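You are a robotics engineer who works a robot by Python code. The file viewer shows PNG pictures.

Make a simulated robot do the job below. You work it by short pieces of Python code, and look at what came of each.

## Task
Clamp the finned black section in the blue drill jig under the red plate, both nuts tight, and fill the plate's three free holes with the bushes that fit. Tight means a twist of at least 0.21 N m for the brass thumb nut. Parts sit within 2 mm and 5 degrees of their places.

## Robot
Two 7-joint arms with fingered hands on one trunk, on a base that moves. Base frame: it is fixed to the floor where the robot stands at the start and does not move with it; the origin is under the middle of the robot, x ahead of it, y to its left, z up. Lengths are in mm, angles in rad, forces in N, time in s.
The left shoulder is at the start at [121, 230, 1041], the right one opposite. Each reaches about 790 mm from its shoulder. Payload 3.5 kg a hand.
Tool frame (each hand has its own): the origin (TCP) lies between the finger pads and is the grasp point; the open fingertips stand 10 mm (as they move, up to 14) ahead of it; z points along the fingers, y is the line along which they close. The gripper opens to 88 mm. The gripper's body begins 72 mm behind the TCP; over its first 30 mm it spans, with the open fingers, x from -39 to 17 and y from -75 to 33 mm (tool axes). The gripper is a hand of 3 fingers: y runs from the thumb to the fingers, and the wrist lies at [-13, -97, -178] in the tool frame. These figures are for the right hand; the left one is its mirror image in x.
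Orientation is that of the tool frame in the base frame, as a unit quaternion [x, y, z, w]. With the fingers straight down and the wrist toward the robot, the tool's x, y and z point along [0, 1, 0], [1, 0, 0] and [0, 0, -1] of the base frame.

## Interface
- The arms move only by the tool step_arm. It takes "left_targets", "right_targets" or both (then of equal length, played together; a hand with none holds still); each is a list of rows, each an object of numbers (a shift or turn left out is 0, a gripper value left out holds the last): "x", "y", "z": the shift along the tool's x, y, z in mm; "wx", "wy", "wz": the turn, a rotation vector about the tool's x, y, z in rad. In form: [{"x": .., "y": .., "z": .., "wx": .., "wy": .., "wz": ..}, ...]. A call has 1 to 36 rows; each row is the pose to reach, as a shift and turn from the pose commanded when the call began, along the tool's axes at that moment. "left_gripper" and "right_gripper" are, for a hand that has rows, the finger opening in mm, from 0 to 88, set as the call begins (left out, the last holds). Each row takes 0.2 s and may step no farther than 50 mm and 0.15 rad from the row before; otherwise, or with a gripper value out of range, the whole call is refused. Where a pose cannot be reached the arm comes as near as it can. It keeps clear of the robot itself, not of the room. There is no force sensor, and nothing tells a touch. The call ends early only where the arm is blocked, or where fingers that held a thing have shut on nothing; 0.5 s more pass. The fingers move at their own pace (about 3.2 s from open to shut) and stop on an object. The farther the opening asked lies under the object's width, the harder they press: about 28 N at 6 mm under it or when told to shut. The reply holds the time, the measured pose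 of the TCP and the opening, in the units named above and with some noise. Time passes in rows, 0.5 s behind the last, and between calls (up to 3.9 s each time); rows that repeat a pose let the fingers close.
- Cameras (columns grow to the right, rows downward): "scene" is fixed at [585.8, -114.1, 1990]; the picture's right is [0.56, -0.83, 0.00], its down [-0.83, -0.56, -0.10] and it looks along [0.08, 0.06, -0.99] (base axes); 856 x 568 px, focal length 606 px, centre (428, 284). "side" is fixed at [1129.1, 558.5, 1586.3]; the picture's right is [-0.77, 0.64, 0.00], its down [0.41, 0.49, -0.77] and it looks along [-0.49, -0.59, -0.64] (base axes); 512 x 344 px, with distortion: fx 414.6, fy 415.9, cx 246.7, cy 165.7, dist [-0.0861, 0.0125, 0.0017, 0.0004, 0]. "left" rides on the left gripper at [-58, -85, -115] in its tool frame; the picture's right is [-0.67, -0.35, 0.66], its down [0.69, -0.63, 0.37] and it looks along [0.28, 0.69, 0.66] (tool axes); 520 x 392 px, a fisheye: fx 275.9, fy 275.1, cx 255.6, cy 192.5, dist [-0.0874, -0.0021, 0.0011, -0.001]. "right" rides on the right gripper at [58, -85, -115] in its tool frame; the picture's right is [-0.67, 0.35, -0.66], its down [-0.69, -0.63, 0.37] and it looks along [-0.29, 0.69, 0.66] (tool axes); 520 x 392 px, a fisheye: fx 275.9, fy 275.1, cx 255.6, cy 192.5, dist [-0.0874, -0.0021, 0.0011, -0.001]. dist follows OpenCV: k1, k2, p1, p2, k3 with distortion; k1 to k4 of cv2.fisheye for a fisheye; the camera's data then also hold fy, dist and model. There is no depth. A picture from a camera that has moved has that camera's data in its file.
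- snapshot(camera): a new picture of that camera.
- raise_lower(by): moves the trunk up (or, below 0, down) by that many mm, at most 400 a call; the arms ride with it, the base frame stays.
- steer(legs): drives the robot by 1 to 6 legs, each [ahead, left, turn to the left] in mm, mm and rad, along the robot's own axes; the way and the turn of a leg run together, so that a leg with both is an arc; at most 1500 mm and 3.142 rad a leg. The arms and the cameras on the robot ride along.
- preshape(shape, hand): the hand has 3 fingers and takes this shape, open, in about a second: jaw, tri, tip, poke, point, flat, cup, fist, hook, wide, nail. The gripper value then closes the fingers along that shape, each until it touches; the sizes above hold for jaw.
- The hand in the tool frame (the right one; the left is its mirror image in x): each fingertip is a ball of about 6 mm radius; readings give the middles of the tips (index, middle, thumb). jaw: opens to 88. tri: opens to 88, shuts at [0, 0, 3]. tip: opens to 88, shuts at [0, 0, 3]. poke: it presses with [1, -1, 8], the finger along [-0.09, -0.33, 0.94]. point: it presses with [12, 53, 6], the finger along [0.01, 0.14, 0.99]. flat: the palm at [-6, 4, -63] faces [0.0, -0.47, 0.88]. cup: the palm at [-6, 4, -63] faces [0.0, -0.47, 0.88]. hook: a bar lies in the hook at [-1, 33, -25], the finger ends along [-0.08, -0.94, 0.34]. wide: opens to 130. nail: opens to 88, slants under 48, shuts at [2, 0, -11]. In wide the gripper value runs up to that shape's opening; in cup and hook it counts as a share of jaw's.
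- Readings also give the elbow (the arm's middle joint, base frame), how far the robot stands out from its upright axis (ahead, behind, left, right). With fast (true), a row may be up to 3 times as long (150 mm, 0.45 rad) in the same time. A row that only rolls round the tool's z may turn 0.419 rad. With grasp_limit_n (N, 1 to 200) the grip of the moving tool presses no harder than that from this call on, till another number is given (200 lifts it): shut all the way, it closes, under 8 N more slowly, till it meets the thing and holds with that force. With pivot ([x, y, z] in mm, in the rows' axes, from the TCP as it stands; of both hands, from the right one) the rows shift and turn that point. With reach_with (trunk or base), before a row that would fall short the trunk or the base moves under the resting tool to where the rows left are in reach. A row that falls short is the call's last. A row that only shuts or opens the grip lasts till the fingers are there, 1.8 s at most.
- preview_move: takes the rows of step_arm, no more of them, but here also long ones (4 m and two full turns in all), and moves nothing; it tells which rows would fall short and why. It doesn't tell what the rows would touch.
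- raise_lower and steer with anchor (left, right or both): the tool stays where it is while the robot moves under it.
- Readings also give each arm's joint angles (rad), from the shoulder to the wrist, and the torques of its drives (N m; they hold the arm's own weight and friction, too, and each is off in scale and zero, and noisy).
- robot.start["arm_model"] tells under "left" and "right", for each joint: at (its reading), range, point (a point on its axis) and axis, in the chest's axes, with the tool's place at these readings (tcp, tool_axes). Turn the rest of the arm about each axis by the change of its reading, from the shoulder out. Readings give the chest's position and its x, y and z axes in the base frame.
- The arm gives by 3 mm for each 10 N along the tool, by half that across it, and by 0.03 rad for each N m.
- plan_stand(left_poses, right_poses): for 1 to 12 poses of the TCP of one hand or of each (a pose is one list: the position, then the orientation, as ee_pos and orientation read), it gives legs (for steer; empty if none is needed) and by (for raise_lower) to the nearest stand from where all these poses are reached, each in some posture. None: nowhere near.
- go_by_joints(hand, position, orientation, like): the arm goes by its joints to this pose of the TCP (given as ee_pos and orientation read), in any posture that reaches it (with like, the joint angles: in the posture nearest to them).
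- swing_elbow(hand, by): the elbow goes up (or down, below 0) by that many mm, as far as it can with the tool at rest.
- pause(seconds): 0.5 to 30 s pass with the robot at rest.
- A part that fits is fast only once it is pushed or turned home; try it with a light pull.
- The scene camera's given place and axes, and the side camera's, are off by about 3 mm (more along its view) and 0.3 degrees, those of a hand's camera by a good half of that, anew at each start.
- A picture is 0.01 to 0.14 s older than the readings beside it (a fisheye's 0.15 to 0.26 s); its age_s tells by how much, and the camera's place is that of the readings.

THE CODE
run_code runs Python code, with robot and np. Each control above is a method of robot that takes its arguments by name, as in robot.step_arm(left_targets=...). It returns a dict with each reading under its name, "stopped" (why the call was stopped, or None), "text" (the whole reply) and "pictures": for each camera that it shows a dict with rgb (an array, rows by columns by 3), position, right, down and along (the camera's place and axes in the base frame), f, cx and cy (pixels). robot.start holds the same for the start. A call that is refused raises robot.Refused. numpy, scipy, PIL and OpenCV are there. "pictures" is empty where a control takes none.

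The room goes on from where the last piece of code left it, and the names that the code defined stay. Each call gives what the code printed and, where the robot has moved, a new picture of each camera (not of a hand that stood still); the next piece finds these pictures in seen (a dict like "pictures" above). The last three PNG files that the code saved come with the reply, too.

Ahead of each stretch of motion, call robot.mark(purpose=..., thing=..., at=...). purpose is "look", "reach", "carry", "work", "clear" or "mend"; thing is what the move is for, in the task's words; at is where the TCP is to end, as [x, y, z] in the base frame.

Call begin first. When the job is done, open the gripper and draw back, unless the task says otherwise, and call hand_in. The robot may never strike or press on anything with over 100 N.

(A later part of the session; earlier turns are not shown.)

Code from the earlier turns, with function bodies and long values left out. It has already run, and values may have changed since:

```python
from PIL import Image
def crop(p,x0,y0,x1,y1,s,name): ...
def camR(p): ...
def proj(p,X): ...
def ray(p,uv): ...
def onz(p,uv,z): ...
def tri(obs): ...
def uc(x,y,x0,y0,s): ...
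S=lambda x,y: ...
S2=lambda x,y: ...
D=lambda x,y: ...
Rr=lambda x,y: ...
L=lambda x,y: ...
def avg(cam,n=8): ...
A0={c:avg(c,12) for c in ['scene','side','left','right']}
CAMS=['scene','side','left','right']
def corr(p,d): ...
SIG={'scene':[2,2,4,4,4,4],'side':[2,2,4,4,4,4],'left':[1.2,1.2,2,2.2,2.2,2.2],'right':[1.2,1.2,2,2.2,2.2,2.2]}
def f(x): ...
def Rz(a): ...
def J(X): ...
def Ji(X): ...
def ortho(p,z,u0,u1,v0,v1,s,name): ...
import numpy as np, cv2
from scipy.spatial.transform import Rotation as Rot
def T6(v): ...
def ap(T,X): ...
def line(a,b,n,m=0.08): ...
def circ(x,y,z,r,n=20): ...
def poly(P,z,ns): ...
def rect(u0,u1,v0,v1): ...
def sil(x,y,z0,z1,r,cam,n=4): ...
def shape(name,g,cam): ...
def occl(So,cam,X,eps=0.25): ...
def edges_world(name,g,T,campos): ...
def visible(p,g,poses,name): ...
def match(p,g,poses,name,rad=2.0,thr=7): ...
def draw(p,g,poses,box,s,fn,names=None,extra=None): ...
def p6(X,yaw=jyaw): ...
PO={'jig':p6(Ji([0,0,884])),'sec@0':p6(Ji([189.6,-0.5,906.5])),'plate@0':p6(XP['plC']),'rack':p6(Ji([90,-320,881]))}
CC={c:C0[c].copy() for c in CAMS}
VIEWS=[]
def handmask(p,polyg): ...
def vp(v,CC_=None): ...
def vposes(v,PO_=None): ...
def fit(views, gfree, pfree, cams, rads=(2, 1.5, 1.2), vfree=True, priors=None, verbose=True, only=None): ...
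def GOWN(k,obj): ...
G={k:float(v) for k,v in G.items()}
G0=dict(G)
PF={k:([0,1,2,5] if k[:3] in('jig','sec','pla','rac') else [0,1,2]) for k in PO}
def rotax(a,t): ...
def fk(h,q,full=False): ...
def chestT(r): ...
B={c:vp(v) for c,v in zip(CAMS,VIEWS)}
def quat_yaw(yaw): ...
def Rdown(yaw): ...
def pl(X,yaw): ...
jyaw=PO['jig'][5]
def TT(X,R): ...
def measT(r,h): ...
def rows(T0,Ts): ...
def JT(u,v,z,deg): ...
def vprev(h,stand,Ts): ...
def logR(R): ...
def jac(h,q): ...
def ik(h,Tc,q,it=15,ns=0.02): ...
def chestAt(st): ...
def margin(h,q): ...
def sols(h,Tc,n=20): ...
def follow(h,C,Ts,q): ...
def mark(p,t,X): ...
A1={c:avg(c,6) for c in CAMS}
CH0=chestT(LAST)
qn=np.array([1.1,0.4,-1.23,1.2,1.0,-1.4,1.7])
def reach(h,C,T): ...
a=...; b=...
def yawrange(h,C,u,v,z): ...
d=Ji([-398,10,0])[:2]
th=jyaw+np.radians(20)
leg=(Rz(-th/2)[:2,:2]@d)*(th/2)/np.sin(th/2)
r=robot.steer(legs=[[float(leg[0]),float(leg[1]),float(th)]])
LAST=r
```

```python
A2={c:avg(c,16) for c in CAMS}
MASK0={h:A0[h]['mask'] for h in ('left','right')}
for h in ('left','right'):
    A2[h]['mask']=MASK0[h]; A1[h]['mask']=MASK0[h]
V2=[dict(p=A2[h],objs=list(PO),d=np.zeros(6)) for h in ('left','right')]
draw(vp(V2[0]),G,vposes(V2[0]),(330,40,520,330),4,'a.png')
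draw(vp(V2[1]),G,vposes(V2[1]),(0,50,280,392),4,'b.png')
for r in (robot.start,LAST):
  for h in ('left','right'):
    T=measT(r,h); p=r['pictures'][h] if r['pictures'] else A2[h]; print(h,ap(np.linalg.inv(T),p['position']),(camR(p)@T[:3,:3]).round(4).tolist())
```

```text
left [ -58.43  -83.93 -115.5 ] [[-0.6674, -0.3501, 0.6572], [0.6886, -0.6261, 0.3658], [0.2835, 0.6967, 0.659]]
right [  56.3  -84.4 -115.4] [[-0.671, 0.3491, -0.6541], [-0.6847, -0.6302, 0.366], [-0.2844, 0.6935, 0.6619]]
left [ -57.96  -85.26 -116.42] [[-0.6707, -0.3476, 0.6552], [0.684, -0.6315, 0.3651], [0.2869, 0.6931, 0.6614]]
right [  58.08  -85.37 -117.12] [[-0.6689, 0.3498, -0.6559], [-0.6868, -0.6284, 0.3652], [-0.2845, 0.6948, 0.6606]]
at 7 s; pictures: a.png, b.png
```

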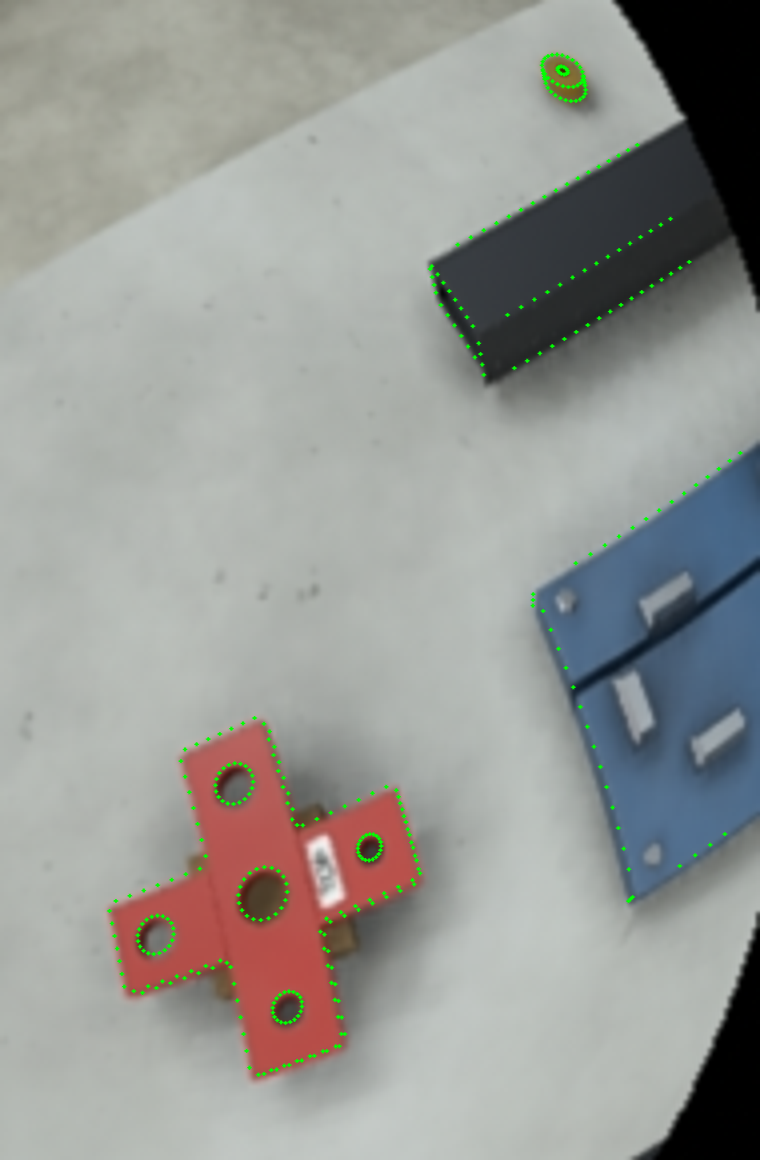

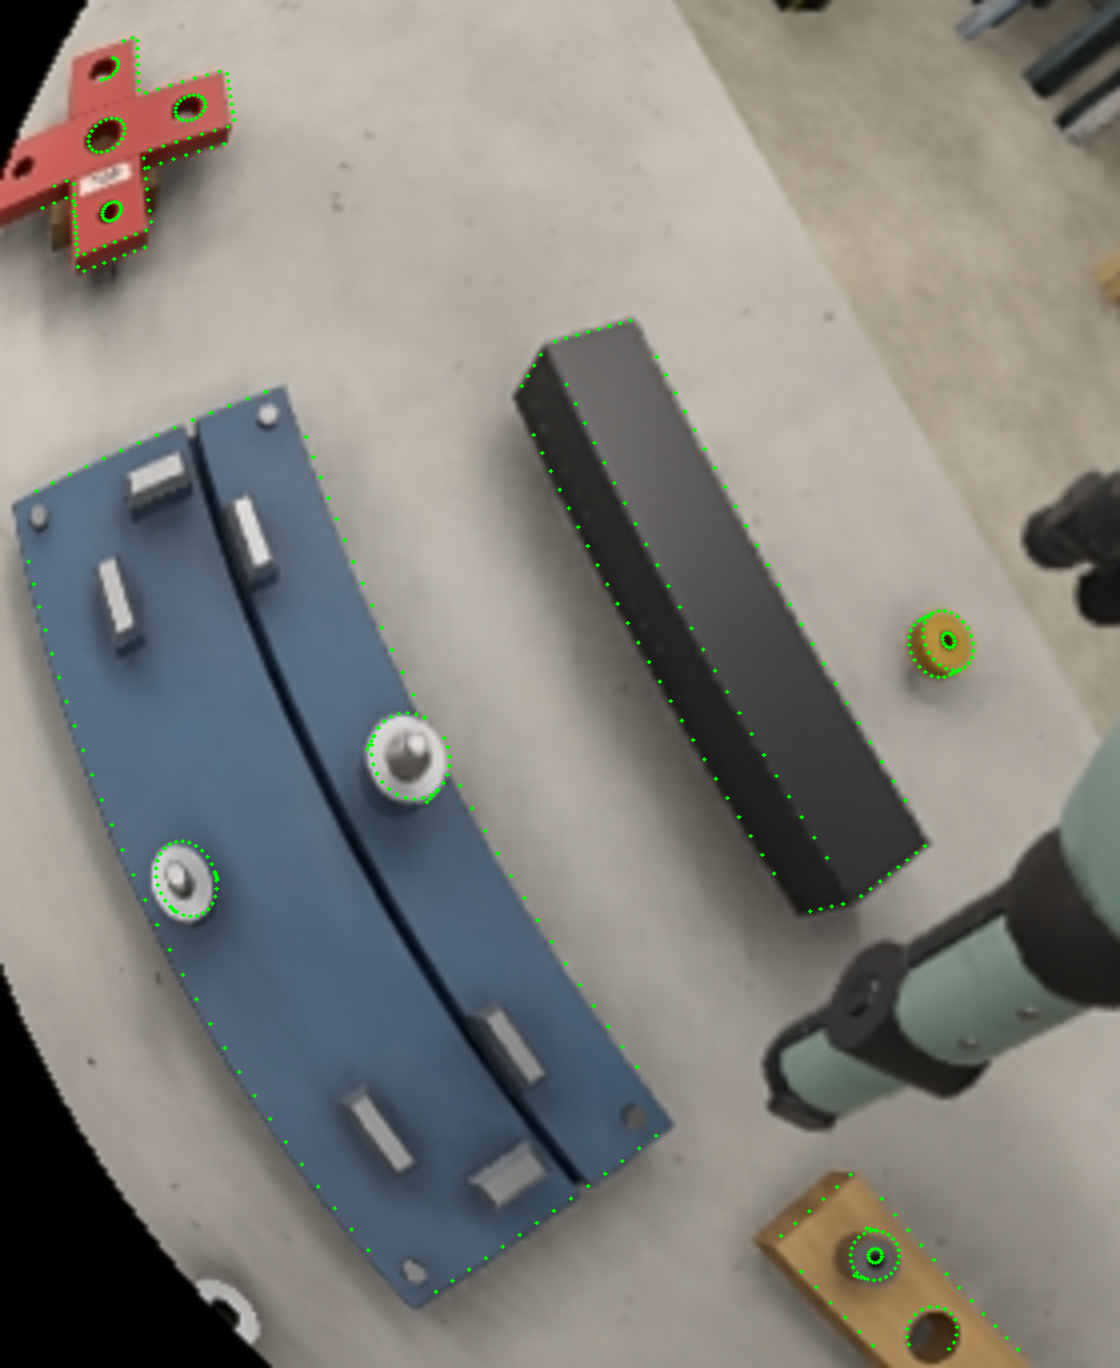

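```python
VIEWS+=V2
GF=[k for k in G if k not in('jh','bh')]
fit(VIEWS,GF,PF,CAMS)
for v in VIEWS[2:]: print(v['d'])
MNT={'left':[],'right':[]}
def camT(p): return TT(p['position'],camR(p).T)
def note_mount(r):
    for h in ('left','right'):
        p=r['pictures'].get(h) if r is robot.start else robot.snapshot(camera=h)['pictures'][h]
        MNT[h].append(np.linalg.inv(camT(p))@measT(r,h))
note_mount(robot.start); note_mount(LAST)
def mount(h):
    M=np.array(MNT[h]); R=Rot.from_matrix(M[:,:3,:3]).mean().as_matrix(); t=M[:,:3,3].mean(0)
    t0=-R@np.array([58 if h=='right' else -58,-85,-115]); n=len(M); return TT((t*n+t0*8)/(n+8),R)
MT={h:mount(h) for h in MNT}
def tool(h,p=None):
    p=p or robot.snapshot(camera=h)['pictures'][h]; return camT(p)@MT[h]
YAW={'left':20.,'right':20.}
def s2T(s): # state: u,v,z (jig frame), yaw deg, tilt about u, v (deg)
    s=np.r_[s,np.zeros(6-len(s))]
    return TT(Ji(s[:3]),Rz(jyaw)@Rot.from_rotvec(np.radians([s[4],s[5],0])).as_matrix()@Rdown(np.radians(s[3])))
def T2s(T,near=0):
    R=Rz(-jyaw)@T[:3,:3]; z=-R[:,2]; ax=np.cross([0,0,1],z); n=np.linalg.norm(ax); w=ax/max(n,1e-12)*np.arctan2(n,z[2])
    R2=Rot.from_rotvec(-w).as_matrix()@R; y=np.degrees(np.arctan2(R2[1,1],R2[0,1])); y=near+(y-near+180)%360-180
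    return np.r_[J(T[:3,3]),y,np.degrees(w[:2])]
def state(h): return T2s(tool(h),YAW[h])
def path(s0,W,v=42,w=8.0,blend=40,acc=2.5,n=None):
    Pn=[np.array(s0,float)]+[np.r_[x,np.zeros(6-len(x))] for x in W]; D_=[Pn[0]]
    sz=lambda d:max(np.linalg.norm(d[:3]),np.linalg.norm(d[3:])*v/w,1e-9)
    for i in range(1,len(Pn)):
        if i<len(Pn)-1:
            a=Pn[i]+(Pn[i-1]-Pn[i])*min(.5,blend/sz(Pn[i-1]-Pn[i])); b=Pn[i]+(Pn[i+1]-Pn[i])*min(.5,blend/sz(Pn[i+1]-Pn[i]))
            D_+=[(1-t)**2*a+2*t*(1-t)*Pn[i]+t*t*b for t in np.linspace(0,1,15)]
        else: D_.append(Pn[i])
    D_=np.array(D_); c=np.r_[0,np.cumsum([sz(d)/v for d in np.diff(D_,axis=0)])]
    N=1
    while True:
        k=np.arange(N); sp=np.minimum(1,np.minimum(k+1,N-k)/acc)
        if sp.sum()>=c[-1] and (n is None or N>=n): break
        N+=1
    cs=np.cumsum(sp)/sp.sum()*c[-1]
    return np.stack([np.interp(cs,c,D_[:,j]) for j in range(6)],1)
CMD={}
LOG=[]
def show(r,hs):
    print('t',r['time'],'stopped',r['stopped'],[l for l in r['text'].split('\n') if not any(l.startswith(k) for k in ('time','left_','right_','trunk','robot x','stands','chest'))])
    for h in hs: print(h,'at',state(h),'cmd',CMD.get(h),'open',r[h+'_opening'],r[h+'_fingertips'],'\n  q',r[h+'_joint angles'],'tau',r[h+'_joint torques'])
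def play(S_,grip={},start={},quiet=False,**kw):
    # S_: {hand: array of states}; start: {hand: state the rows count from}
    global LAST
    args=dict(kw)
    for h,ss in S_.items():
        args[h+'_targets']=rows(s2T(start[h]),[s2T(s) for s in ss])
        if grip.get(h) is not None: args[h+'_gripper']=float(grip[h])
    r=robot.step_arm(**args); LAST=r
    for h,ss in S_.items(): CMD[h]=np.array(ss[-1]); YAW[h]=ss[-1][3]
    note_mount(r); LOG.append({**{k:v for k,v in r.items() if k!='pictures'},'st':{h:state(h) for h in ('left','right')},'cmd':dict(CMD)})
    if not quiet: show(r,list(S_))
    return r
def go(h,W,grip=None,fromcmd=False,prev=False,kw={},quiet=False,**pk):
    s0=CMD[h] if fromcmd else state(h); ss=path(s0,W,**pk)
    if prev: print(len(ss),robot.preview_move(**{h+'_targets':rows(s2T(s0),[s2T(s) for s in ss[np.unique(np.linspace(0,len(ss)-1,min(36,len(ss))).astype(int))]])})['text']); return
    return play({h:ss},{h:grip},{h:s0},quiet=quiet,**kw)
def gripto(h,g,n=1,**kw):
    s0=CMD.get(h,state(h)); return play({h:[s0]*n},{h:g},{h:s0},**kw)
print(state('right'),state('left'),J(PO['sec@0'][:3]),J(PO['jig'][:3]))
go('right',[(190,-20,960,0),(190,-20,900,0),(190,-20,1000,0),(0,20,1000,180),(0,20,906,180)],prev=True)
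```

```text
n 3776 mad px 0.10186961934578005
{'jw': 65.7, 'jl': 149.32, 'sd': 45.85, 'ch': 30.32, 'cF': 13.48, 'cN': 11.04, 'sw': 22.32, 'sl': 119.25, 'sh': 29.4, 'sf': 40.67, 'pa': 67.71, 'pb': 18.78, 'pc': 18.94, 'pd': 62.65, 'ph': 11.11, 'pu': 45.93, 'pv': 45.85, 'hC': 10.1, 'hF': 8.07, 'hN': 6.02, 'hL': 7.69, 'hR': 5.01, 'nr': 14.46, 'nh': 11.0, 'ni': 3.57, 'brA': 12.91, 'biA': 5.05, 'brB': 10.84, 'biB': 3.15, 'brC': 8.74, 'biC': 1.99, 'brD': 15.3, 'biD': 7.15, 'rw': 24.06, 'rl': 107.48, 'rp': 53.67, 'r1': 12.63, 'r2': 10.07}
jig [646.37  30.52 886.54] [ 0.   0.  16.3] sd [0.84 0.67 1.2  0.07]
sec@0 [828.1   83.88 910.78] [ 0.    0.   16.24] sd [1.07 0.76 1.17 0.08]
plate@0 [562.54 317.73 894.96] [ 0.    0.   16.33] sd [0.65 0.55 1.21 0.08]
rack [ 821.83 -250.05  883.15] [ 0.    0.   16.33] sd [1.24 1.09 1.23 0.09]
nut1@0 [954.72  60.23 879.31] [ 0.   0.  16.2] sd [1.29 0.88 1.21]
nut2@0 [ 895.02 -402.02  878.98] [ 0.   0.  16.2] sd [1.46 1.37 1.28]
bushA@0 [ 549.73 -119.54  887.38] [ 0.   0.  16.2] sd [0.82 0.8  1.23]
bushB@0 [ 799.13 -172.57  896.33] [ 0.   0.  16.2] sd [1.16 0.98 1.21]
bushC@0 [ 829.52 -275.92  895.44] [ 0.   0.  16.2] sd [1.28 1.13 1.23]
bushD@0 [ 758.13 -376.06  887.36] [ 0.   0.  16.2] sd [1.25 1.27 1.28]
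scene [-0.24  1.66  1.98 -4.07  1.99 -1.94] sd [1.21 1.41 1.5  1.3  1.02 1.1 ]
side [ 0.69 -2.44  2.62  0.11 -3.97  3.59] sd [1.17 1.2  1.55 0.91 1.08 0.94]
left [ 0.93 -1.37  0.98  1.16  0.6   5.09] sd [0.71 0.6  0.79 1.07 0.96 0.97]
right [ 0.18  1.14 -1.53 -4.55 -0.73 -3.44] sd [0.79 0.74 0.93 0.98 0.9  0.91]
[-0.02 -0.   -0.02  0.46  0.23  0.64]
[ 0.02 -0.   -0.09 -0.13 -0.05  0.18]
[ 0.04 -0.02  0.03 -0.34 -0.17 -0.13]
[-0.02  0.02  0.08 -0.33 -0.02 -0.53]
[  59.62  -63.48 1128.48   21.01   -0.14    0.19] [ -28.4   316.52 1182.77   21.14   -0.08    0.22] [188.18  -0.09 910.78] [ -1.22  -0.56 886.54]
34 every row is in reach
right fingertips at the last pose, as now bent (base frame): [[595.0, 32.0, 904.0], [590.0, 45.0, 903.0], [689.0, 65.0, 905.0]]
at 7 s; pictures: scene, side
```

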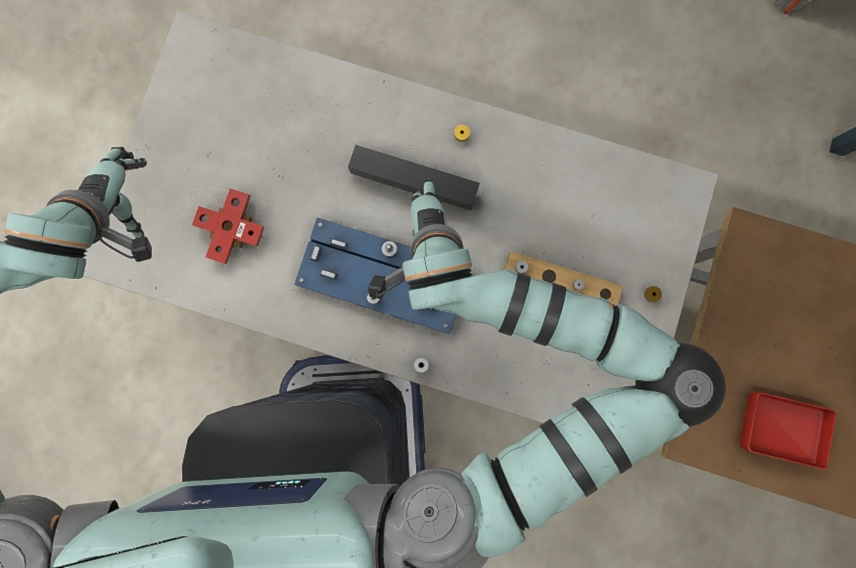

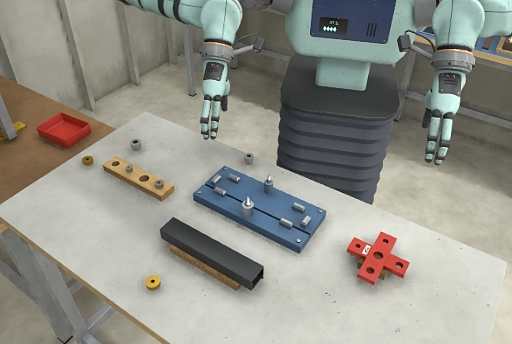

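```python
mark('reach','finned black section',Ji([189,-20,901]))
go('right',[(189,-20,975,0),(189,-20,901,0)],grip=64,blend=50)
def addview(h,objs,mask=None,skip=(),n=12):
    p=avg(h,n); p['mask']=mask; return dict(p=p,objs=list(objs),d=np.zeros(6),skip=skip)
v3=addview('right',list(PO))
draw(vp(v3),G,vposes(v3),(0,0,520,392),2.5,'a.png',extra=ap(tool('right'),LAST['right_fingertips']))
s3=addview('side',list(PO)); draw(vp(s3),G,vposes(s3),(140,160,290,310),7,'b.png',extra=ap(tool('right'),LAST['right_fingertips']))
```

```text
t 10.0 stopped None ["right joints allow a turn about the tool's z of: [1.222, -0.873]"]
right at [189.16 -21.65 901.67  -0.08  -0.04  -0.12] cmd [189. -20. 901.   0.   0.   0.] open 62.9 [[5.0, 38.3, 3.4], [-9.0, 37.3, 2.3], [0.1, -38.9, 1.5]] 
  q [0.895, 0.836, -1.196, 1.527, 0.883, -1.349, 1.857] tau [12.12, 5.92, 5.56, 1.32, -0.26, -0.06, 0.0]
at 10 s; pictures: scene, right, side, a.png, b.png
```

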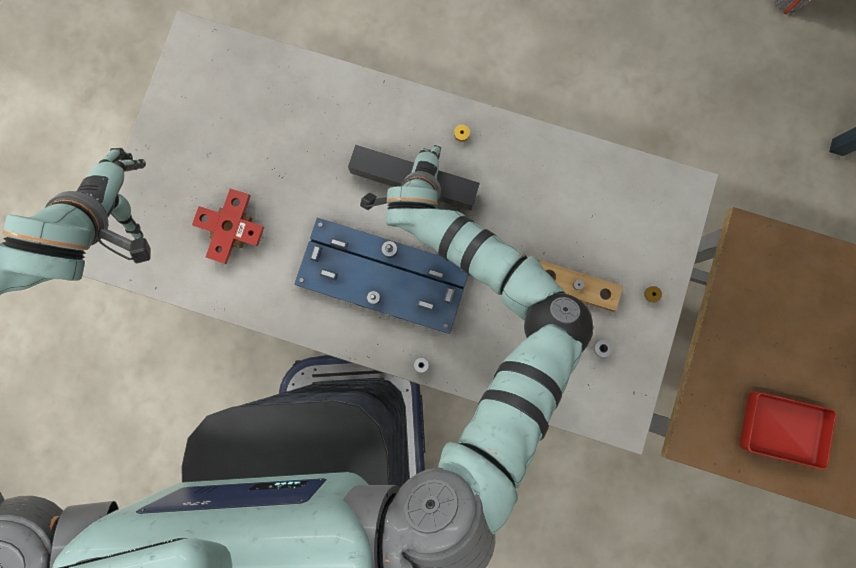

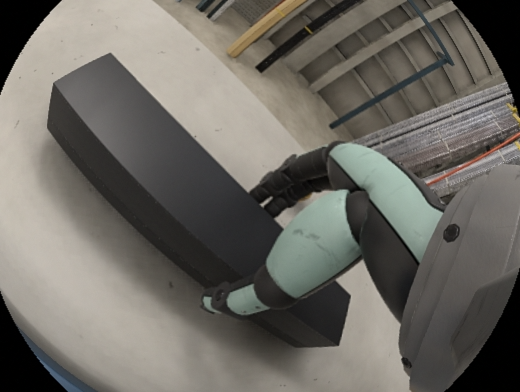

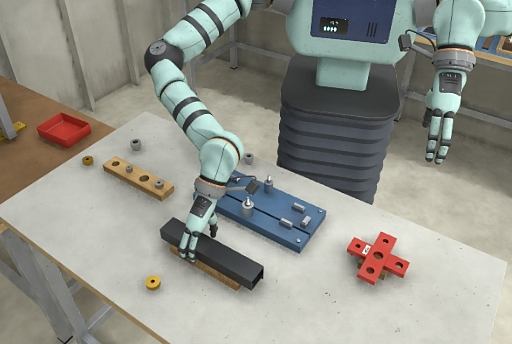

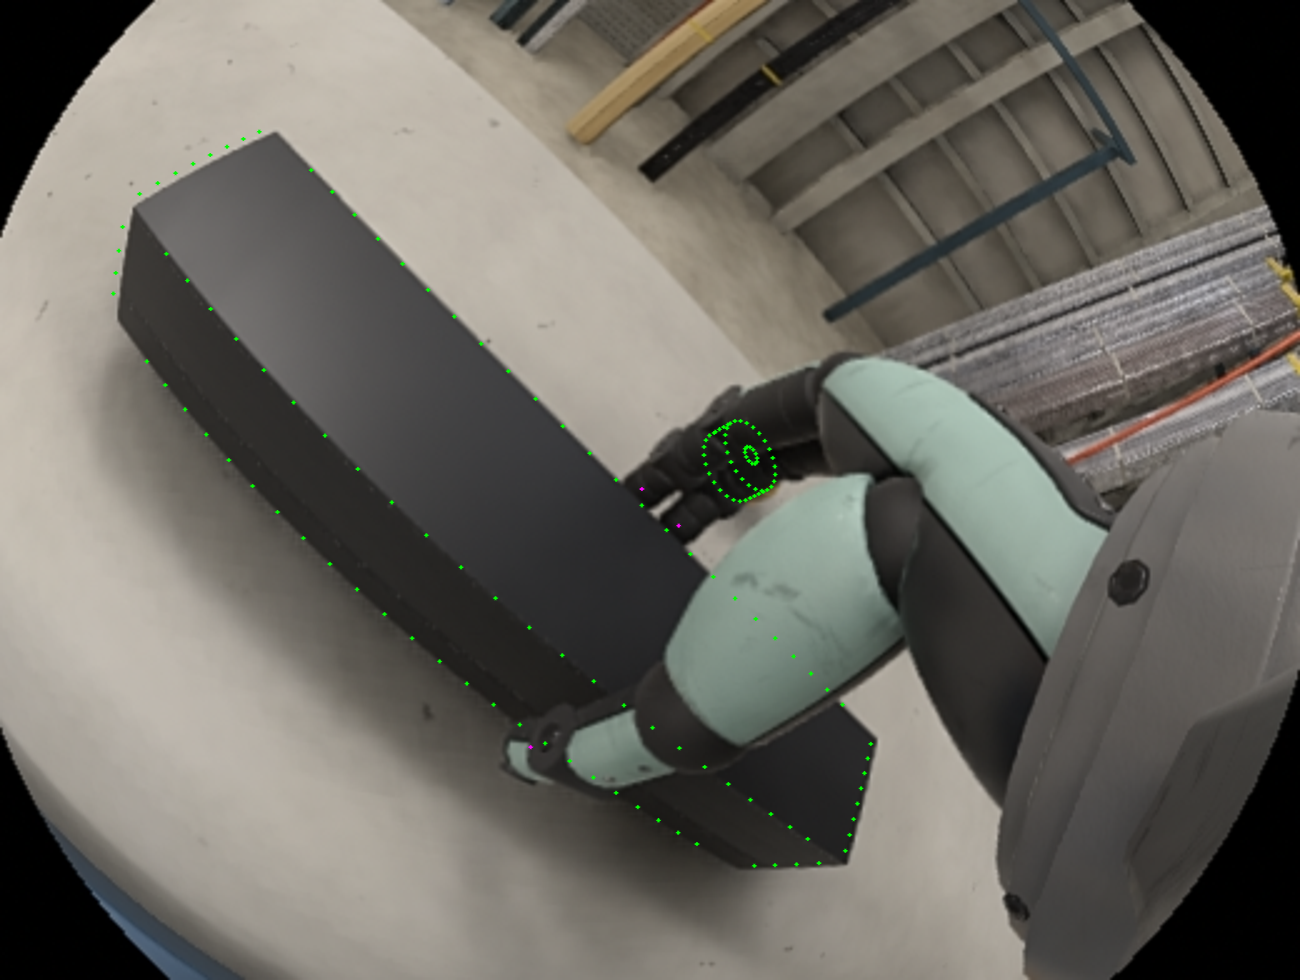

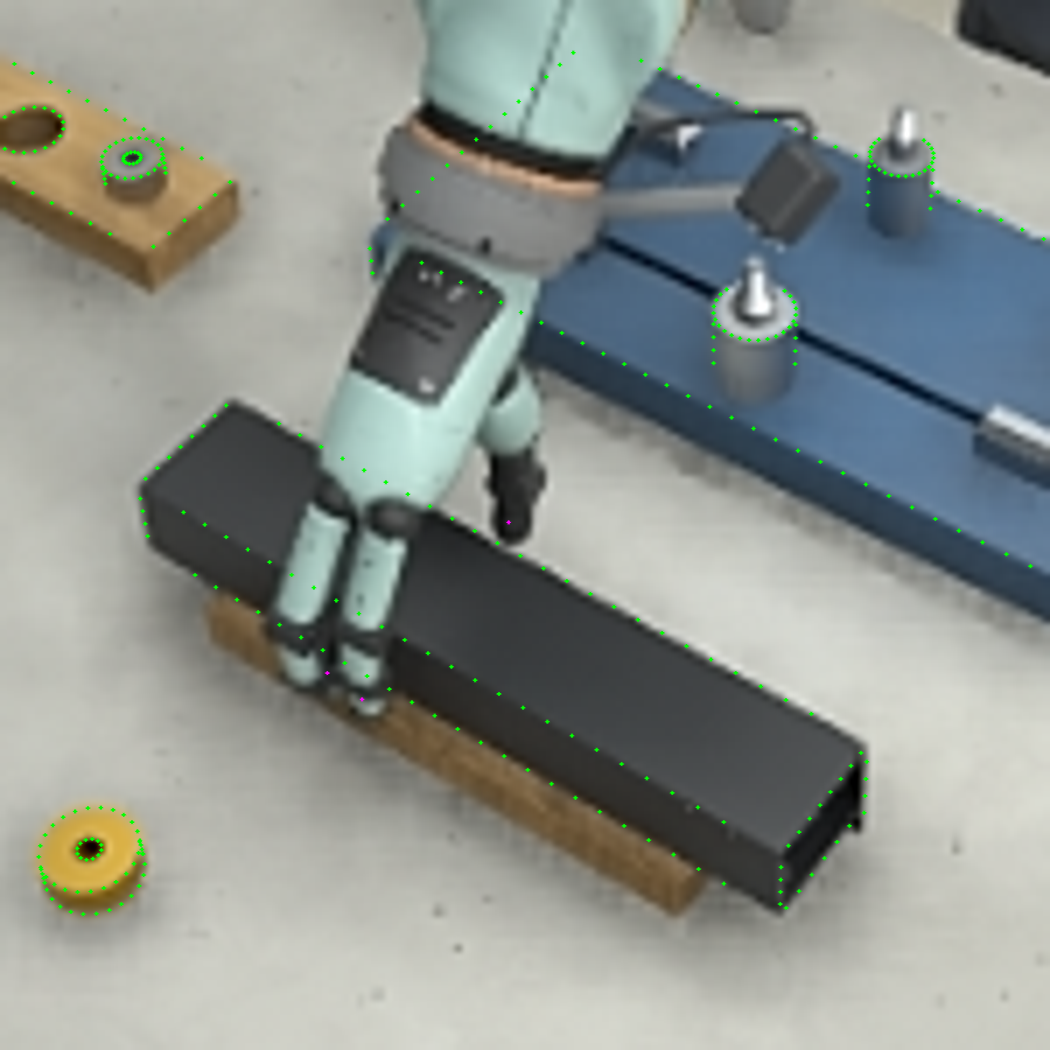

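```python
def rmask(p,tips,h='right',grow=17):
    # hand mask from the fixed palm outline plus finger capsules
    m=np.zeros(p['rgb'].shape[:2],np.uint8)
    pal=np.array([(520,155),(450,195),(390,142),(330,135),(322,185),(270,240),(248,285),(285,315),(350,280),(405,330),(405,392),(520,392)])
    k=np.array([(330,165),(330,180),(265,290)]); mid=np.array([(295,170),(300,188),(240,300)])
    if h=='left': pal[:,0]=511-pal[:,0]; k[:,0]=511-k[:,0]; mid[:,0]=511-mid[:,0]; pal[:,1]+=2
    cv2.fillPoly(m,[pal.astype(np.int32)],1)
    q=corr(p,CC[h]); uv=proj(q,ap(camT(p)@MT[h],tips))
    for a,b,c in zip(uv,k,mid):
        cv2.line(m,tuple(int(x) for x in a),tuple(int(x) for x in c),1,2*grow-6); cv2.line(m,tuple(int(x) for x in b),tuple(int(x) for x in c),1,2*grow+8)
    return m>0
v3['p']['mask']=rmask(v3['p'],LAST['right_fingertips']); VIEWS.append(v3)
pri=lambda:np.array([(G['sd']-46)/.1,(G['pu']-46)/.1,(G['pv']-46)/.1])
fit(VIEWS,GF,PF,CAMS,rads=(3,2,1.5,1.2))
for v in VIEWS[2:]: print(v['d'])
print(J(PO['sec@0'][:3]),state('right'))
draw(vp(v3),G,vposes(v3),(0,0,520,392),2.5,'a.png',extra=ap(tool('right'),LAST['right_fingertips']))
```

```text
n 3828 mad px 0.10160869125816252
{'jw': 65.59, 'jl': 148.89, 'sd': 45.7, 'ch': 30.26, 'cF': 13.43, 'cN': 10.99, 'sw': 22.22, 'sl': 118.93, 'sh': 29.42, 'sf': 40.6, 'pa': 67.5, 'pb': 18.7, 'pc': 18.89, 'pd': 62.46, 'ph': 11.1, 'pu': 45.81, 'pv': 45.71, 'hC': 10.06, 'hF': 8.04, 'hN': 6.0, 'hL': 7.67, 'hR': 4.98, 'nr': 14.44, 'nh': 10.89, 'ni': 3.57, 'brA': 12.88, 'biA': 5.04, 'brB': 10.83, 'biB': 3.14, 'brC': 8.7, 'biC': 1.98, 'brD': 15.25, 'biD': 7.14, 'rw': 23.99, 'rl': 107.16, 'rp': 53.52, 'r1': 12.6, 'r2': 10.03}
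jig [644.91  30.5  888.13] [ 0.    0.   16.18] sd [0.53 0.56 0.98 0.06]
sec@0 [826.24  83.38 912.41] [ 0.    0.   16.08] sd [0.56 0.66 0.97 0.06]
plate@0 [561.92 317.06 896.52] [ 0.    0.   16.22] sd [0.46 0.5  0.99 0.08]
rack [ 819.35 -249.53  884.87] [ 0.    0.   16.22] sd [0.72 0.76 1.02 0.09]
nut1@0 [952.45  59.6  881.03] [ 0.   0.  16.2] sd [0.63 0.75 1.  ]
nut2@0 [ 892.02 -401.14  880.78] [ 0.   0.  16.2] sd [0.85 0.9  1.09]
bushA@0 [ 548.28 -118.94  888.98] [ 0.   0.  16.2] sd [0.6  0.56 1.02]
bushB@0 [ 796.86 -172.24  897.96] [ 0.   0.  16.2] sd [0.68 0.71 1.01]
bushC@0 [ 826.93 -275.32  897.19] [ 0.   0.  16.2] sd [0.75 0.77 1.04]
bushD@0 [ 755.6  -374.99  889.15] [ 0.   0.  16.2] sd [0.8  0.82 1.08]
scene [-1.25  2.49  3.52 -3.84  2.04 -3.82] sd [1.11 1.39 1.07 1.29 0.98 0.91]
side [ 0.67 -3.92  5.27 -0.04 -5.32  2.21] sd [1.01 1.07 0.9  0.9  0.98 0.8 ]
left [ 0.78 -0.97  0.31 -0.01  0.1   4.02] sd [0.69 0.56 0.76 0.95 0.93 0.89]
right [-0.75  0.94 -2.92 -4.02 -1.54 -4.56] sd [0.68 0.59 0.81 0.9  0.79 0.77]
[-0.04  0.   -0.02  0.41  0.38  0.52]
[ 0.04 -0.02 -0.06  0.05 -0.23 -0.09]
[ 0.05 -0.02  0.02 -0.41 -0.37 -0.12]
[ 0.06  0.05  0.04  0.05 -0.39 -0.66]
[-0.11 -0.02  0.01 -0.51  0.46  0.28]
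[186.25  -0.05 912.41] [189.16 -21.65 901.67  -0.08  -0.04  -0.12]
at 10 s; pictures: a.png
```

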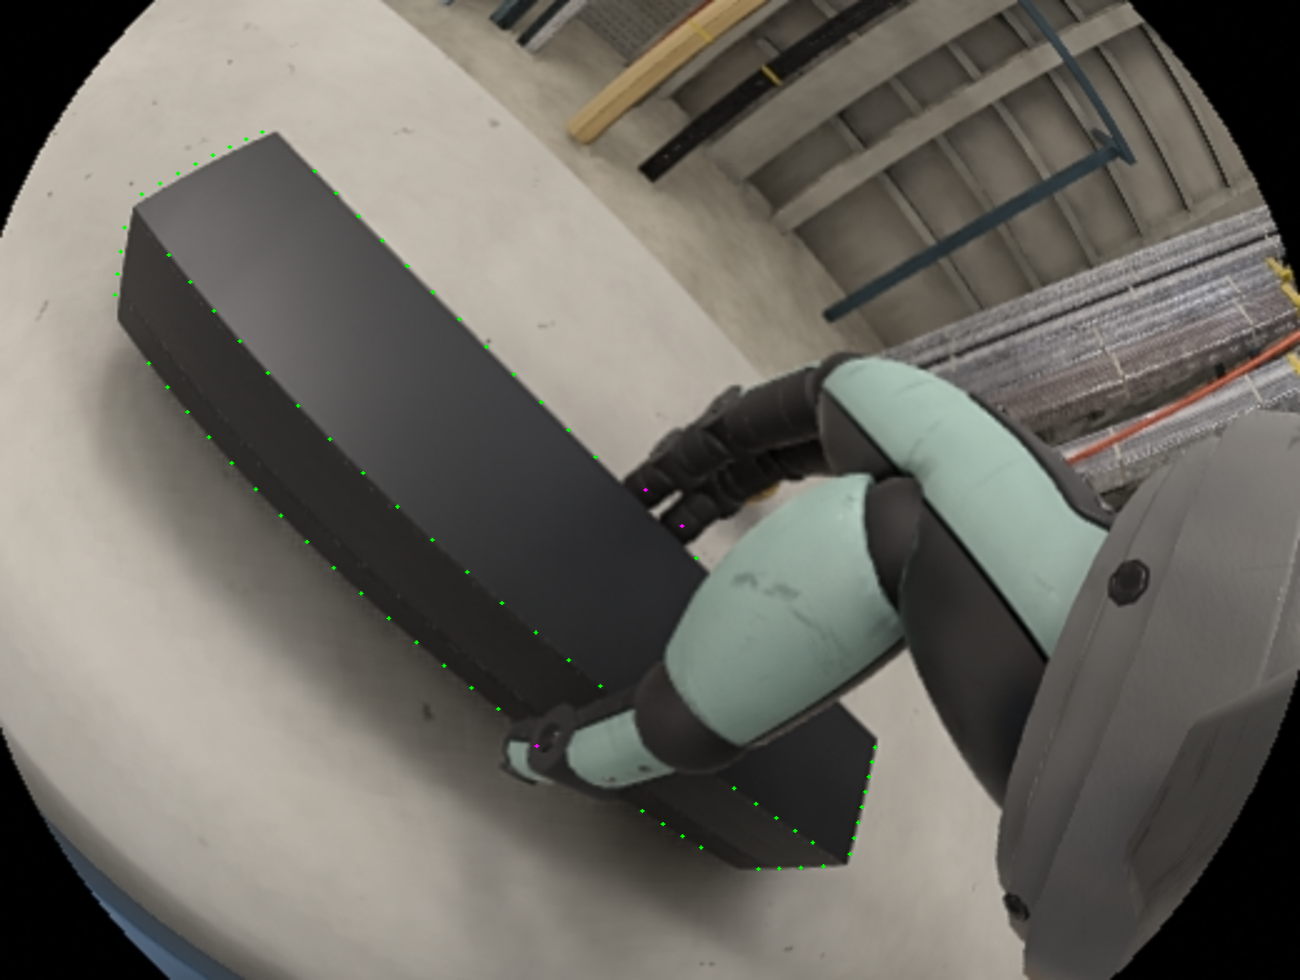

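```python
DSIG=np.array([1.,1.,1.,2.5,2.5,2.5])
def fit(views,gfree,pfree,cams,rads=(2,1.5,1.2),vfree=True,priors=None,verbose=True,only=None,thr=7):
    for rad in rads:
        M=[]
        for v in views:
            p=vp(v); ps=vposes(v)
            for k in v['objs']:
                if k in v.get('skip',()) or (only and k not in only): continue
                idx,m,n=match(p,G,ps,k.split('@')[0],rad if v['p']['cam'] in('left','right') else min(rad,2),thr)
                if len(idx)>3: M.append((v,k,idx,m,n))
        var=[(G,k,0.01) for k in gfree]+[(PO[k],i,0.01 if i<3 else 1e-4) for k in pfree for i in pfree[k]]+[(CC[c],i,0.01) for c in cams for i in range(6)]
        hv=[v for v in views if v['p']['cam'] in('left','right')] if vfree else []
        var+=[(v['d'],i,0.01) for v in hv for i in range(6)]
        def r1(m_):
            v,k,idx,m,n=m_; p=vp(v); X=edges_world(k.split('@')[0],G,T6(PO[k]),p['position'])[0][idx]
            return ((proj(p,X)-m)*n).sum(1)/0.4
        def rp():
            r=[CC[c]/SIG[c] for c in cams]+[v['d']/DSIG for v in hv]+[[(G[k]-G0[k])/3 for k in gfree]]
            if priors: r.append(priors())
            return np.concatenate(r)
        for it in range(4):
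            rs=[r1(m_) for m_ in M]; r0=np.concatenate(rs); q0=rp(); Jm=np.zeros((len(r0)+len(q0),len(var)))
            off=np.r_[0,np.cumsum([len(x) for x in rs])]
            for j,(o,k,h) in enumerate(var):
                o[k]+=h
                for i,m_ in enumerate(M):
                    if (o is G and GOWN(k,m_[1])) or o is PO[m_[1]] or o is CC[m_[0]['p']['cam']] or o is m_[0]['d']:
                        Jm[off[i]:off[i+1],j]=(r1(m_)-rs[i])/h
                Jm[len(r0):,j]=(rp()-q0)/h; o[k]-=h
            w=np.r_[1/np.sqrt(1+(r0/(0.6*rad))**2),np.ones(len(q0))]; A=Jm*w[:,None]; b=np.r_[r0,q0]*w
            Hh=A.T@A+np.diag([1e-3 if h>1e-3 else 1 for _,_,h in var]); dx=-np.linalg.solve(Hh,A.T@b)
            for (o,k,h),x in zip(var,dx): o[k]+=x
    sd=np.sqrt(np.diag(np.linalg.inv(Hh)))
    if verbose:
        print('n',len(r0),'mad px',round(np.median(np.abs(r0))*.4,3),[round(float(np.median(np.abs(np.concatenate([x for x,m_ in zip(rs,M) if m_[0] is v] or [[0]]))))*.4,2) for v in views])
        if gfree: print({k:round(float(G[k]),2) for k in gfree})
        j=len(gfree)
        for k in pfree:
            print(k,PJ(k),'sd',sd[j:j+len(pfree[k])]*[1 if i<3 else 57.3 for i in pfree[k]]); j+=len(pfree[k])
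        for c in cams: print(c,CC[c],'sd',sd[j:j+6]); j+=6
        for v in hv[-6:]: print(' d',v['p']['cam'],v['d'],'in J',(v['d'][:3]@camR(v['p']))@Rz(jyaw))
def PJ(k):
    x=PO[k]; return np.r_[J(x[:3]),np.degrees(x[5]-jyaw),np.degrees((np.r_[x[3:5],0]@Rz(jyaw))[:2])]
fit(VIEWS,GF,PF,CAMS,rads=(4,2,1.5,1.2),priors=pri)
draw(vp(v3),G,vposes(v3),(0,0,520,392),2.5,'a.png',extra=ap(camT(corr(v3['p'],v3['d']))@MT['right'],LAST['right_fingertips']))
for h in MNT:
    for M_ in MNT[h]: print(h,np.linalg.inv(M_)[:3,3],1e3*Rot.from_matrix(MT[h][:3,:3].T@M_[:3,:3]).as_rotvec())
```

```text
n 3838 mad px 0.101 [0.1, 0.1, 0.11, 0.1, 0.1, 0.1, 0.1]
{'jw': 65.88, 'jl': 149.63, 'sd': 45.94, 'ch': 30.46, 'cF': 13.5, 'cN': 11.05, 'sw': 22.34, 'sl': 119.45, 'sh': 29.43, 'sf': 40.99, 'pa': 67.8, 'pb': 18.78, 'pc': 18.97, 'pd': 62.75, 'ph': 11.14, 'pu': 46.0, 'pv': 45.96, 'hC': 10.12, 'hF': 8.1, 'hN': 6.02, 'hL': 7.71, 'hR': 5.01, 'nr': 14.5, 'nh': 10.99, 'ni': 3.59, 'brA': 12.93, 'biA': 5.08, 'brB': 10.88, 'biB': 3.15, 'brC': 8.78, 'biC': 2.02, 'brD': 15.33, 'biD': 7.18, 'rw': 24.09, 'rl': 107.68, 'rp': 53.81, 'r1': 12.67, 'r2': 10.08}
jig [ -0.81  -0.39 885.72   0.     0.     0.  ] sd [0.97 0.87 1.14 0.08]
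sec@0 [188.96  -0.19 910.    -0.06   0.     0.  ] sd [1.03 0.93 1.12 0.09]
plate@0 [ -0.59 299.32 894.21   0.02   0.     0.  ] sd [0.95 0.89 1.14 0.09]
rack [  88.98 -319.5   882.4     0.03    0.      0.  ] sd [1.17 1.06 1.18 0.1 ]
nut1@0 [304.01 -58.52 878.41  -0.02   0.     0.  ] sd [1.13 1.01 1.17]
nut2@0 [ 116.63 -486.2   878.23   -0.02    0.      0.  ] sd [1.33 1.23 1.24]
bushA@0 [-135.95 -117.5   886.79   -0.02    0.      0.  ] sd [1.02 0.91 1.18]
bushB@0 [  88.94 -238.61  895.53   -0.02    0.      0.  ] sd [1.12 0.99 1.16]
bushC@0 [  89.1  -346.55  894.77   -0.02    0.      0.  ] sd [1.2  1.08 1.19]
bushD@0 [  -7.68 -422.72  886.73   -0.02    0.      0.  ] sd [1.23 1.16 1.24]
scene [-0.33  1.22  0.81 -3.88  1.83 -3.4 ] sd [1.21 1.47 1.4  1.38 1.05 1.26]
side [-0.34 -1.35  1.08 -0.27 -4.93  2.68] sd [1.22 1.25 1.35 0.99 1.16 1.04]
left [ 0.31 -0.94  1.33  0.22 -0.01  2.68] sd [0.89 0.85 1.14 1.56 1.56 1.51]
right [-0.38  0.3  -1.46 -2.77 -0.52 -2.39] sd [0.87 0.87 1.11 1.46 1.4  1.38]
 d left [-0.11 -0.17 -0.26  1.11 -0.12  2.12] in J [-0.06 -0.1   0.3 ]
 d right [ 0.6   0.42 -1.15  0.16 -0.38 -0.86] in J [-0.92 -0.11  1.  ]
 d left [ 0.33 -0.48  0.59 -0.82  0.1   1.34] in J [ 0.69 -0.14 -0.43]
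 d right [ 0.63  0.81  0.47 -1.35 -0.38 -2.75] in J [ 0.43 -1.02 -0.19]
 d right [-1.5  -1.02  0.31 -2.39  0.09  0.53] in J [ 0.34  1.61 -0.82]
left [ -58.43  -83.93 -115.5 ] [ 1.38 -0.81 -3.19]
left [ -57.96  -85.26 -116.42] [-1.38  0.81  3.19]
left [ -59.1   -85.24 -116.1 ] [-2.81 -0.01  5.12]
right [  56.3  -84.4 -115.4] [-0.53 -1.09 -1.01]
right [  58.08  -85.37 -117.12] [0.53 1.09 1.01]
right [  55.78  -85.86 -118.03] [ 3.75 -0.49 -2.06]
at 10 s; pictures: a.png
```

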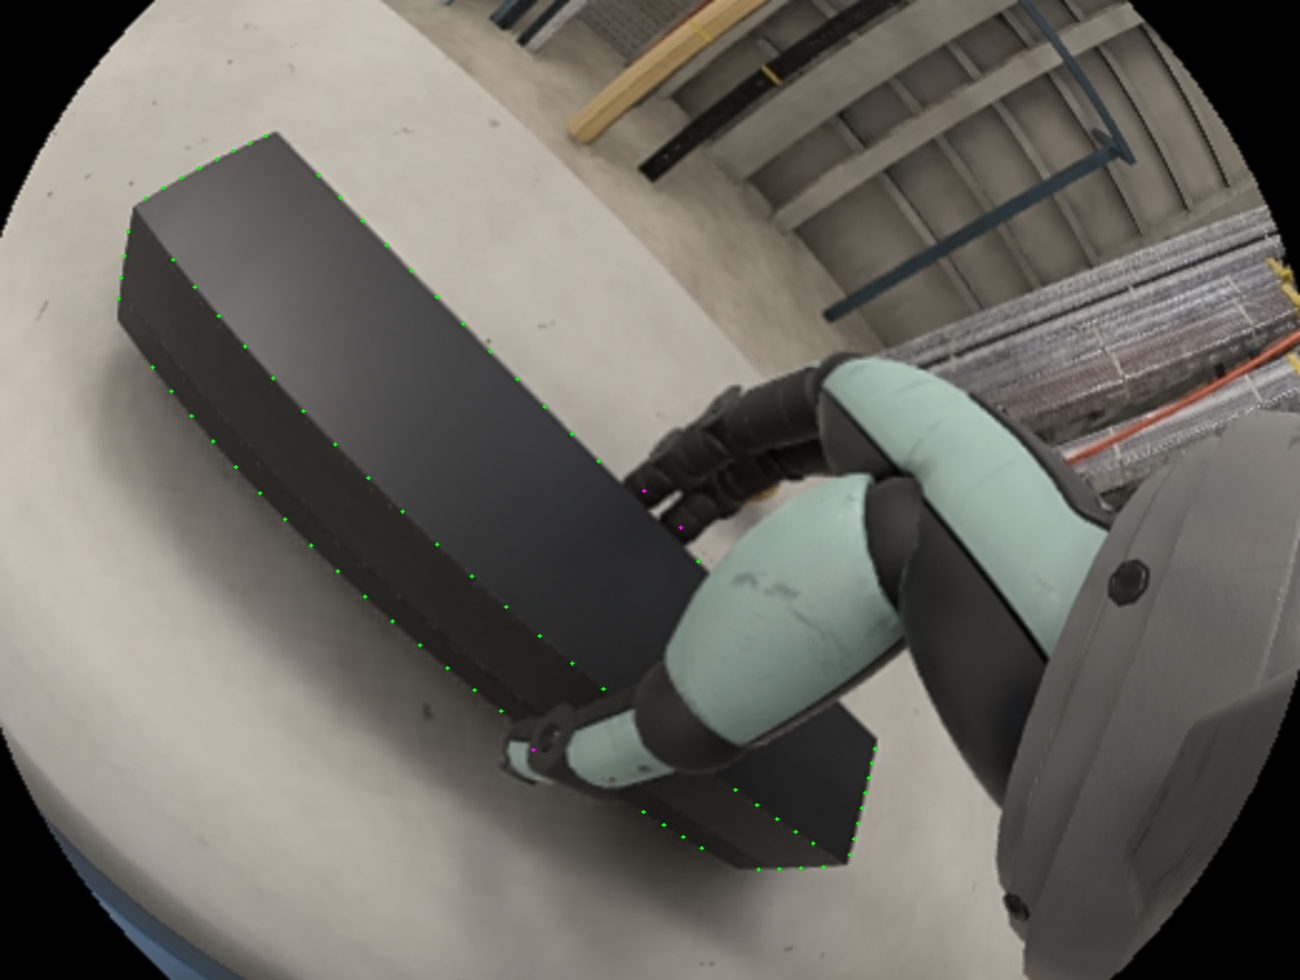

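```python
def vstate(v):
    h=v['p']['cam']; return T2s(camT(corr(v['p'],v['d']))@MT[h],YAW[h])
print(vstate(v3)); CMD['right']=vstate(v3)
tau0=np.array(LAST['right_joint torques'])
gripto('right',0)
STAT=[k for k in PO if k!='sec@0']
PO['sec@1']=PO['sec@0'].copy()
def view(h,objs,n=12,skip=()):
    v=addview(h,objs,n=n,skip=skip)
    if h in('left','right'): v['p']['mask']=rmask(v['p'],LAST[h+'_fingertips'],h); v['tips']=LAST[h+'_fingertips']
    return v
v4=view('right',STAT+['sec@1']); v4['d']=v3['d'].copy()
fit([v4],[],{'sec@1':range(6)},[],rads=(4,2,1.2),vfree=False,only=['sec@1'])
def inhand(v,k):
    h=v['p']['cam']; return np.linalg.inv(camT(corr(v['p'],v['d']))@MT[h])@T6(PO[k])
print(inhand(v3,'sec@0')); print(inhand(v4,'sec@1'))
draw(vp(v4),G,vposes(v4),(0,0,520,392),2.5,'a.png')
```

```text
[189.77 -19.81 900.94   0.03  -0.01  -0.2 ]
t 11.7 stopped None ["right joints allow a turn about the tool's z of: [1.222, -0.873]"]
right at [189.1  -21.43 901.93  -0.02  -0.04  -0.1 ] cmd [189.77 -19.81 900.94   0.03  -0.01  -0.2 ] open 34.2 [[4.4, 24.8, 3.0], [-10.1, 25.2, 2.9], [0.1, -26.5, 3.1]] 
  q [0.895, 0.836, -1.196, 1.527, 0.883, -1.349, 1.855] tau [12.04, 6.29, 5.51, 0.99, -0.32, 0.02, 0.05]
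n 69 mad px 0.088 [0.09]
sec@1 [189.14  -0.36 909.96  -0.12   0.07   0.07] sd [0.08 0.29 0.1  0.13 0.12 0.09]
[[-0.    1.   -0.   19.62]
 [ 1.    0.    0.   -0.77]
 [ 0.   -0.   -1.   -9.07]
 [ 0.    0.    0.    1.  ]]
[[-0.    1.   -0.   19.24]
 [ 1.    0.    0.   -0.51]
 [ 0.   -0.   -1.   -8.76]
 [ 0.    0.    0.    1.  ]]
at 12 s; pictures: scene, right, side, a.png
```

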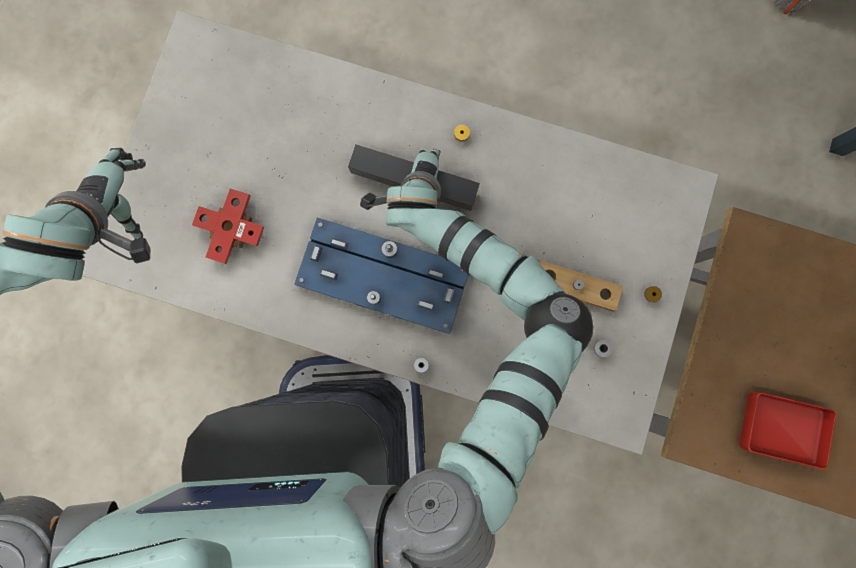

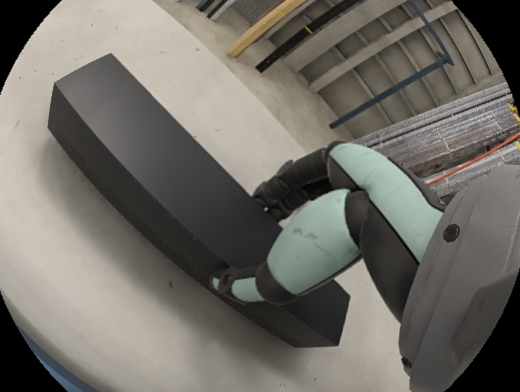

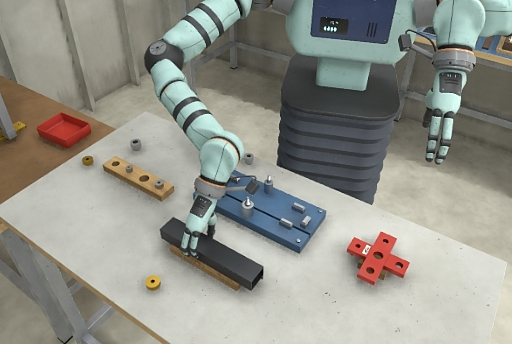

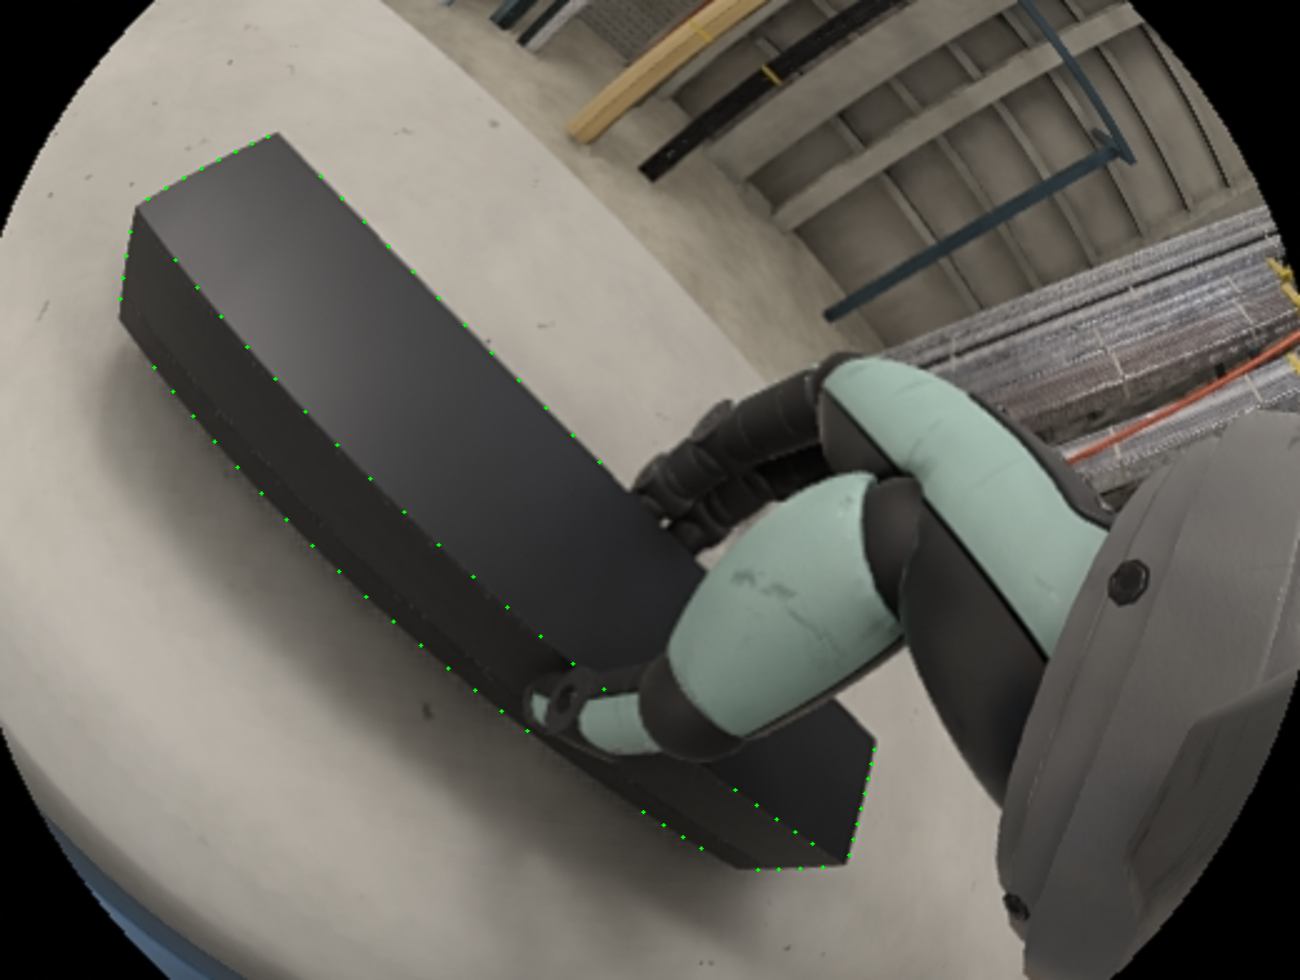

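```python
H=inhand(v4,'sec@1')
def T2p(T):
    z=T[:3,2]; ax=np.cross([0,0,1],z); n=np.linalg.norm(ax); w=ax/max(n,1e-12)*np.arctan2(n,z[2]); R2=Rot.from_rotvec(-w).as_matrix()@T[:3,:3]
    return np.r_[T[:3,3],w[:2],np.arctan2(R2[1,0],R2[0,0])]
def vtool(v): return camT(corr(v['p'],v['d']))@MT[v['p']['cam']]
mark('carry','finned black section',Ji([0,19,907]))
go('right',[(189.5,-20,935,0)],fromcmd=True,v=20)
v5=view('right',STAT+['sec@1']); v5['d']=v4['d'].copy(); PO['sec@1']=T2p(vtool(v5)@H)
fit([v5],[],{'sec@1':range(6)},[],rads=(6,4,2,1.2),vfree=False,only=['sec@1'])
print(inhand(v5,'sec@1').round(3).tolist())
draw(vp(v5),G,vposes(v5),(0,0,520,392),2.5,'a.png')
```

```text
t 12.7 stopped None ["right joints allow a turn about the tool's z of: [1.047, -0.873]"]
right at [189.69 -19.08 936.6   -0.08  -0.07  -0.05] cmd [189.5 -20.  935.    0.    0.    0. ] open 33.3 [[4.4, 24.8, 3.0], [-10.1, 25.2, 2.9], [0.1, -26.5, 3.1]] 
  q [0.93, 0.883, -1.161, 1.609, 0.967, -1.44, 1.868] tau [12.96, 5.44, 6.39, 1.01, -0.42, 0.03, 0.04]
n 72 mad px 0.084 [0.08]
sec@1 [190.23   2.81 943.18  -1.2   -3.33  -0.1 ] sd [0.09 0.34 0.11 0.15 0.12 0.1 ]
[[-0.022, 0.998, 0.057, 20.053], [1.0, 0.022, 0.001, -0.043], [-0.001, 0.057, -0.998, -7.327], [0.0, 0.0, 0.0, 1.0]]
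at 13 s; pictures: scene, right, side, a.png
```

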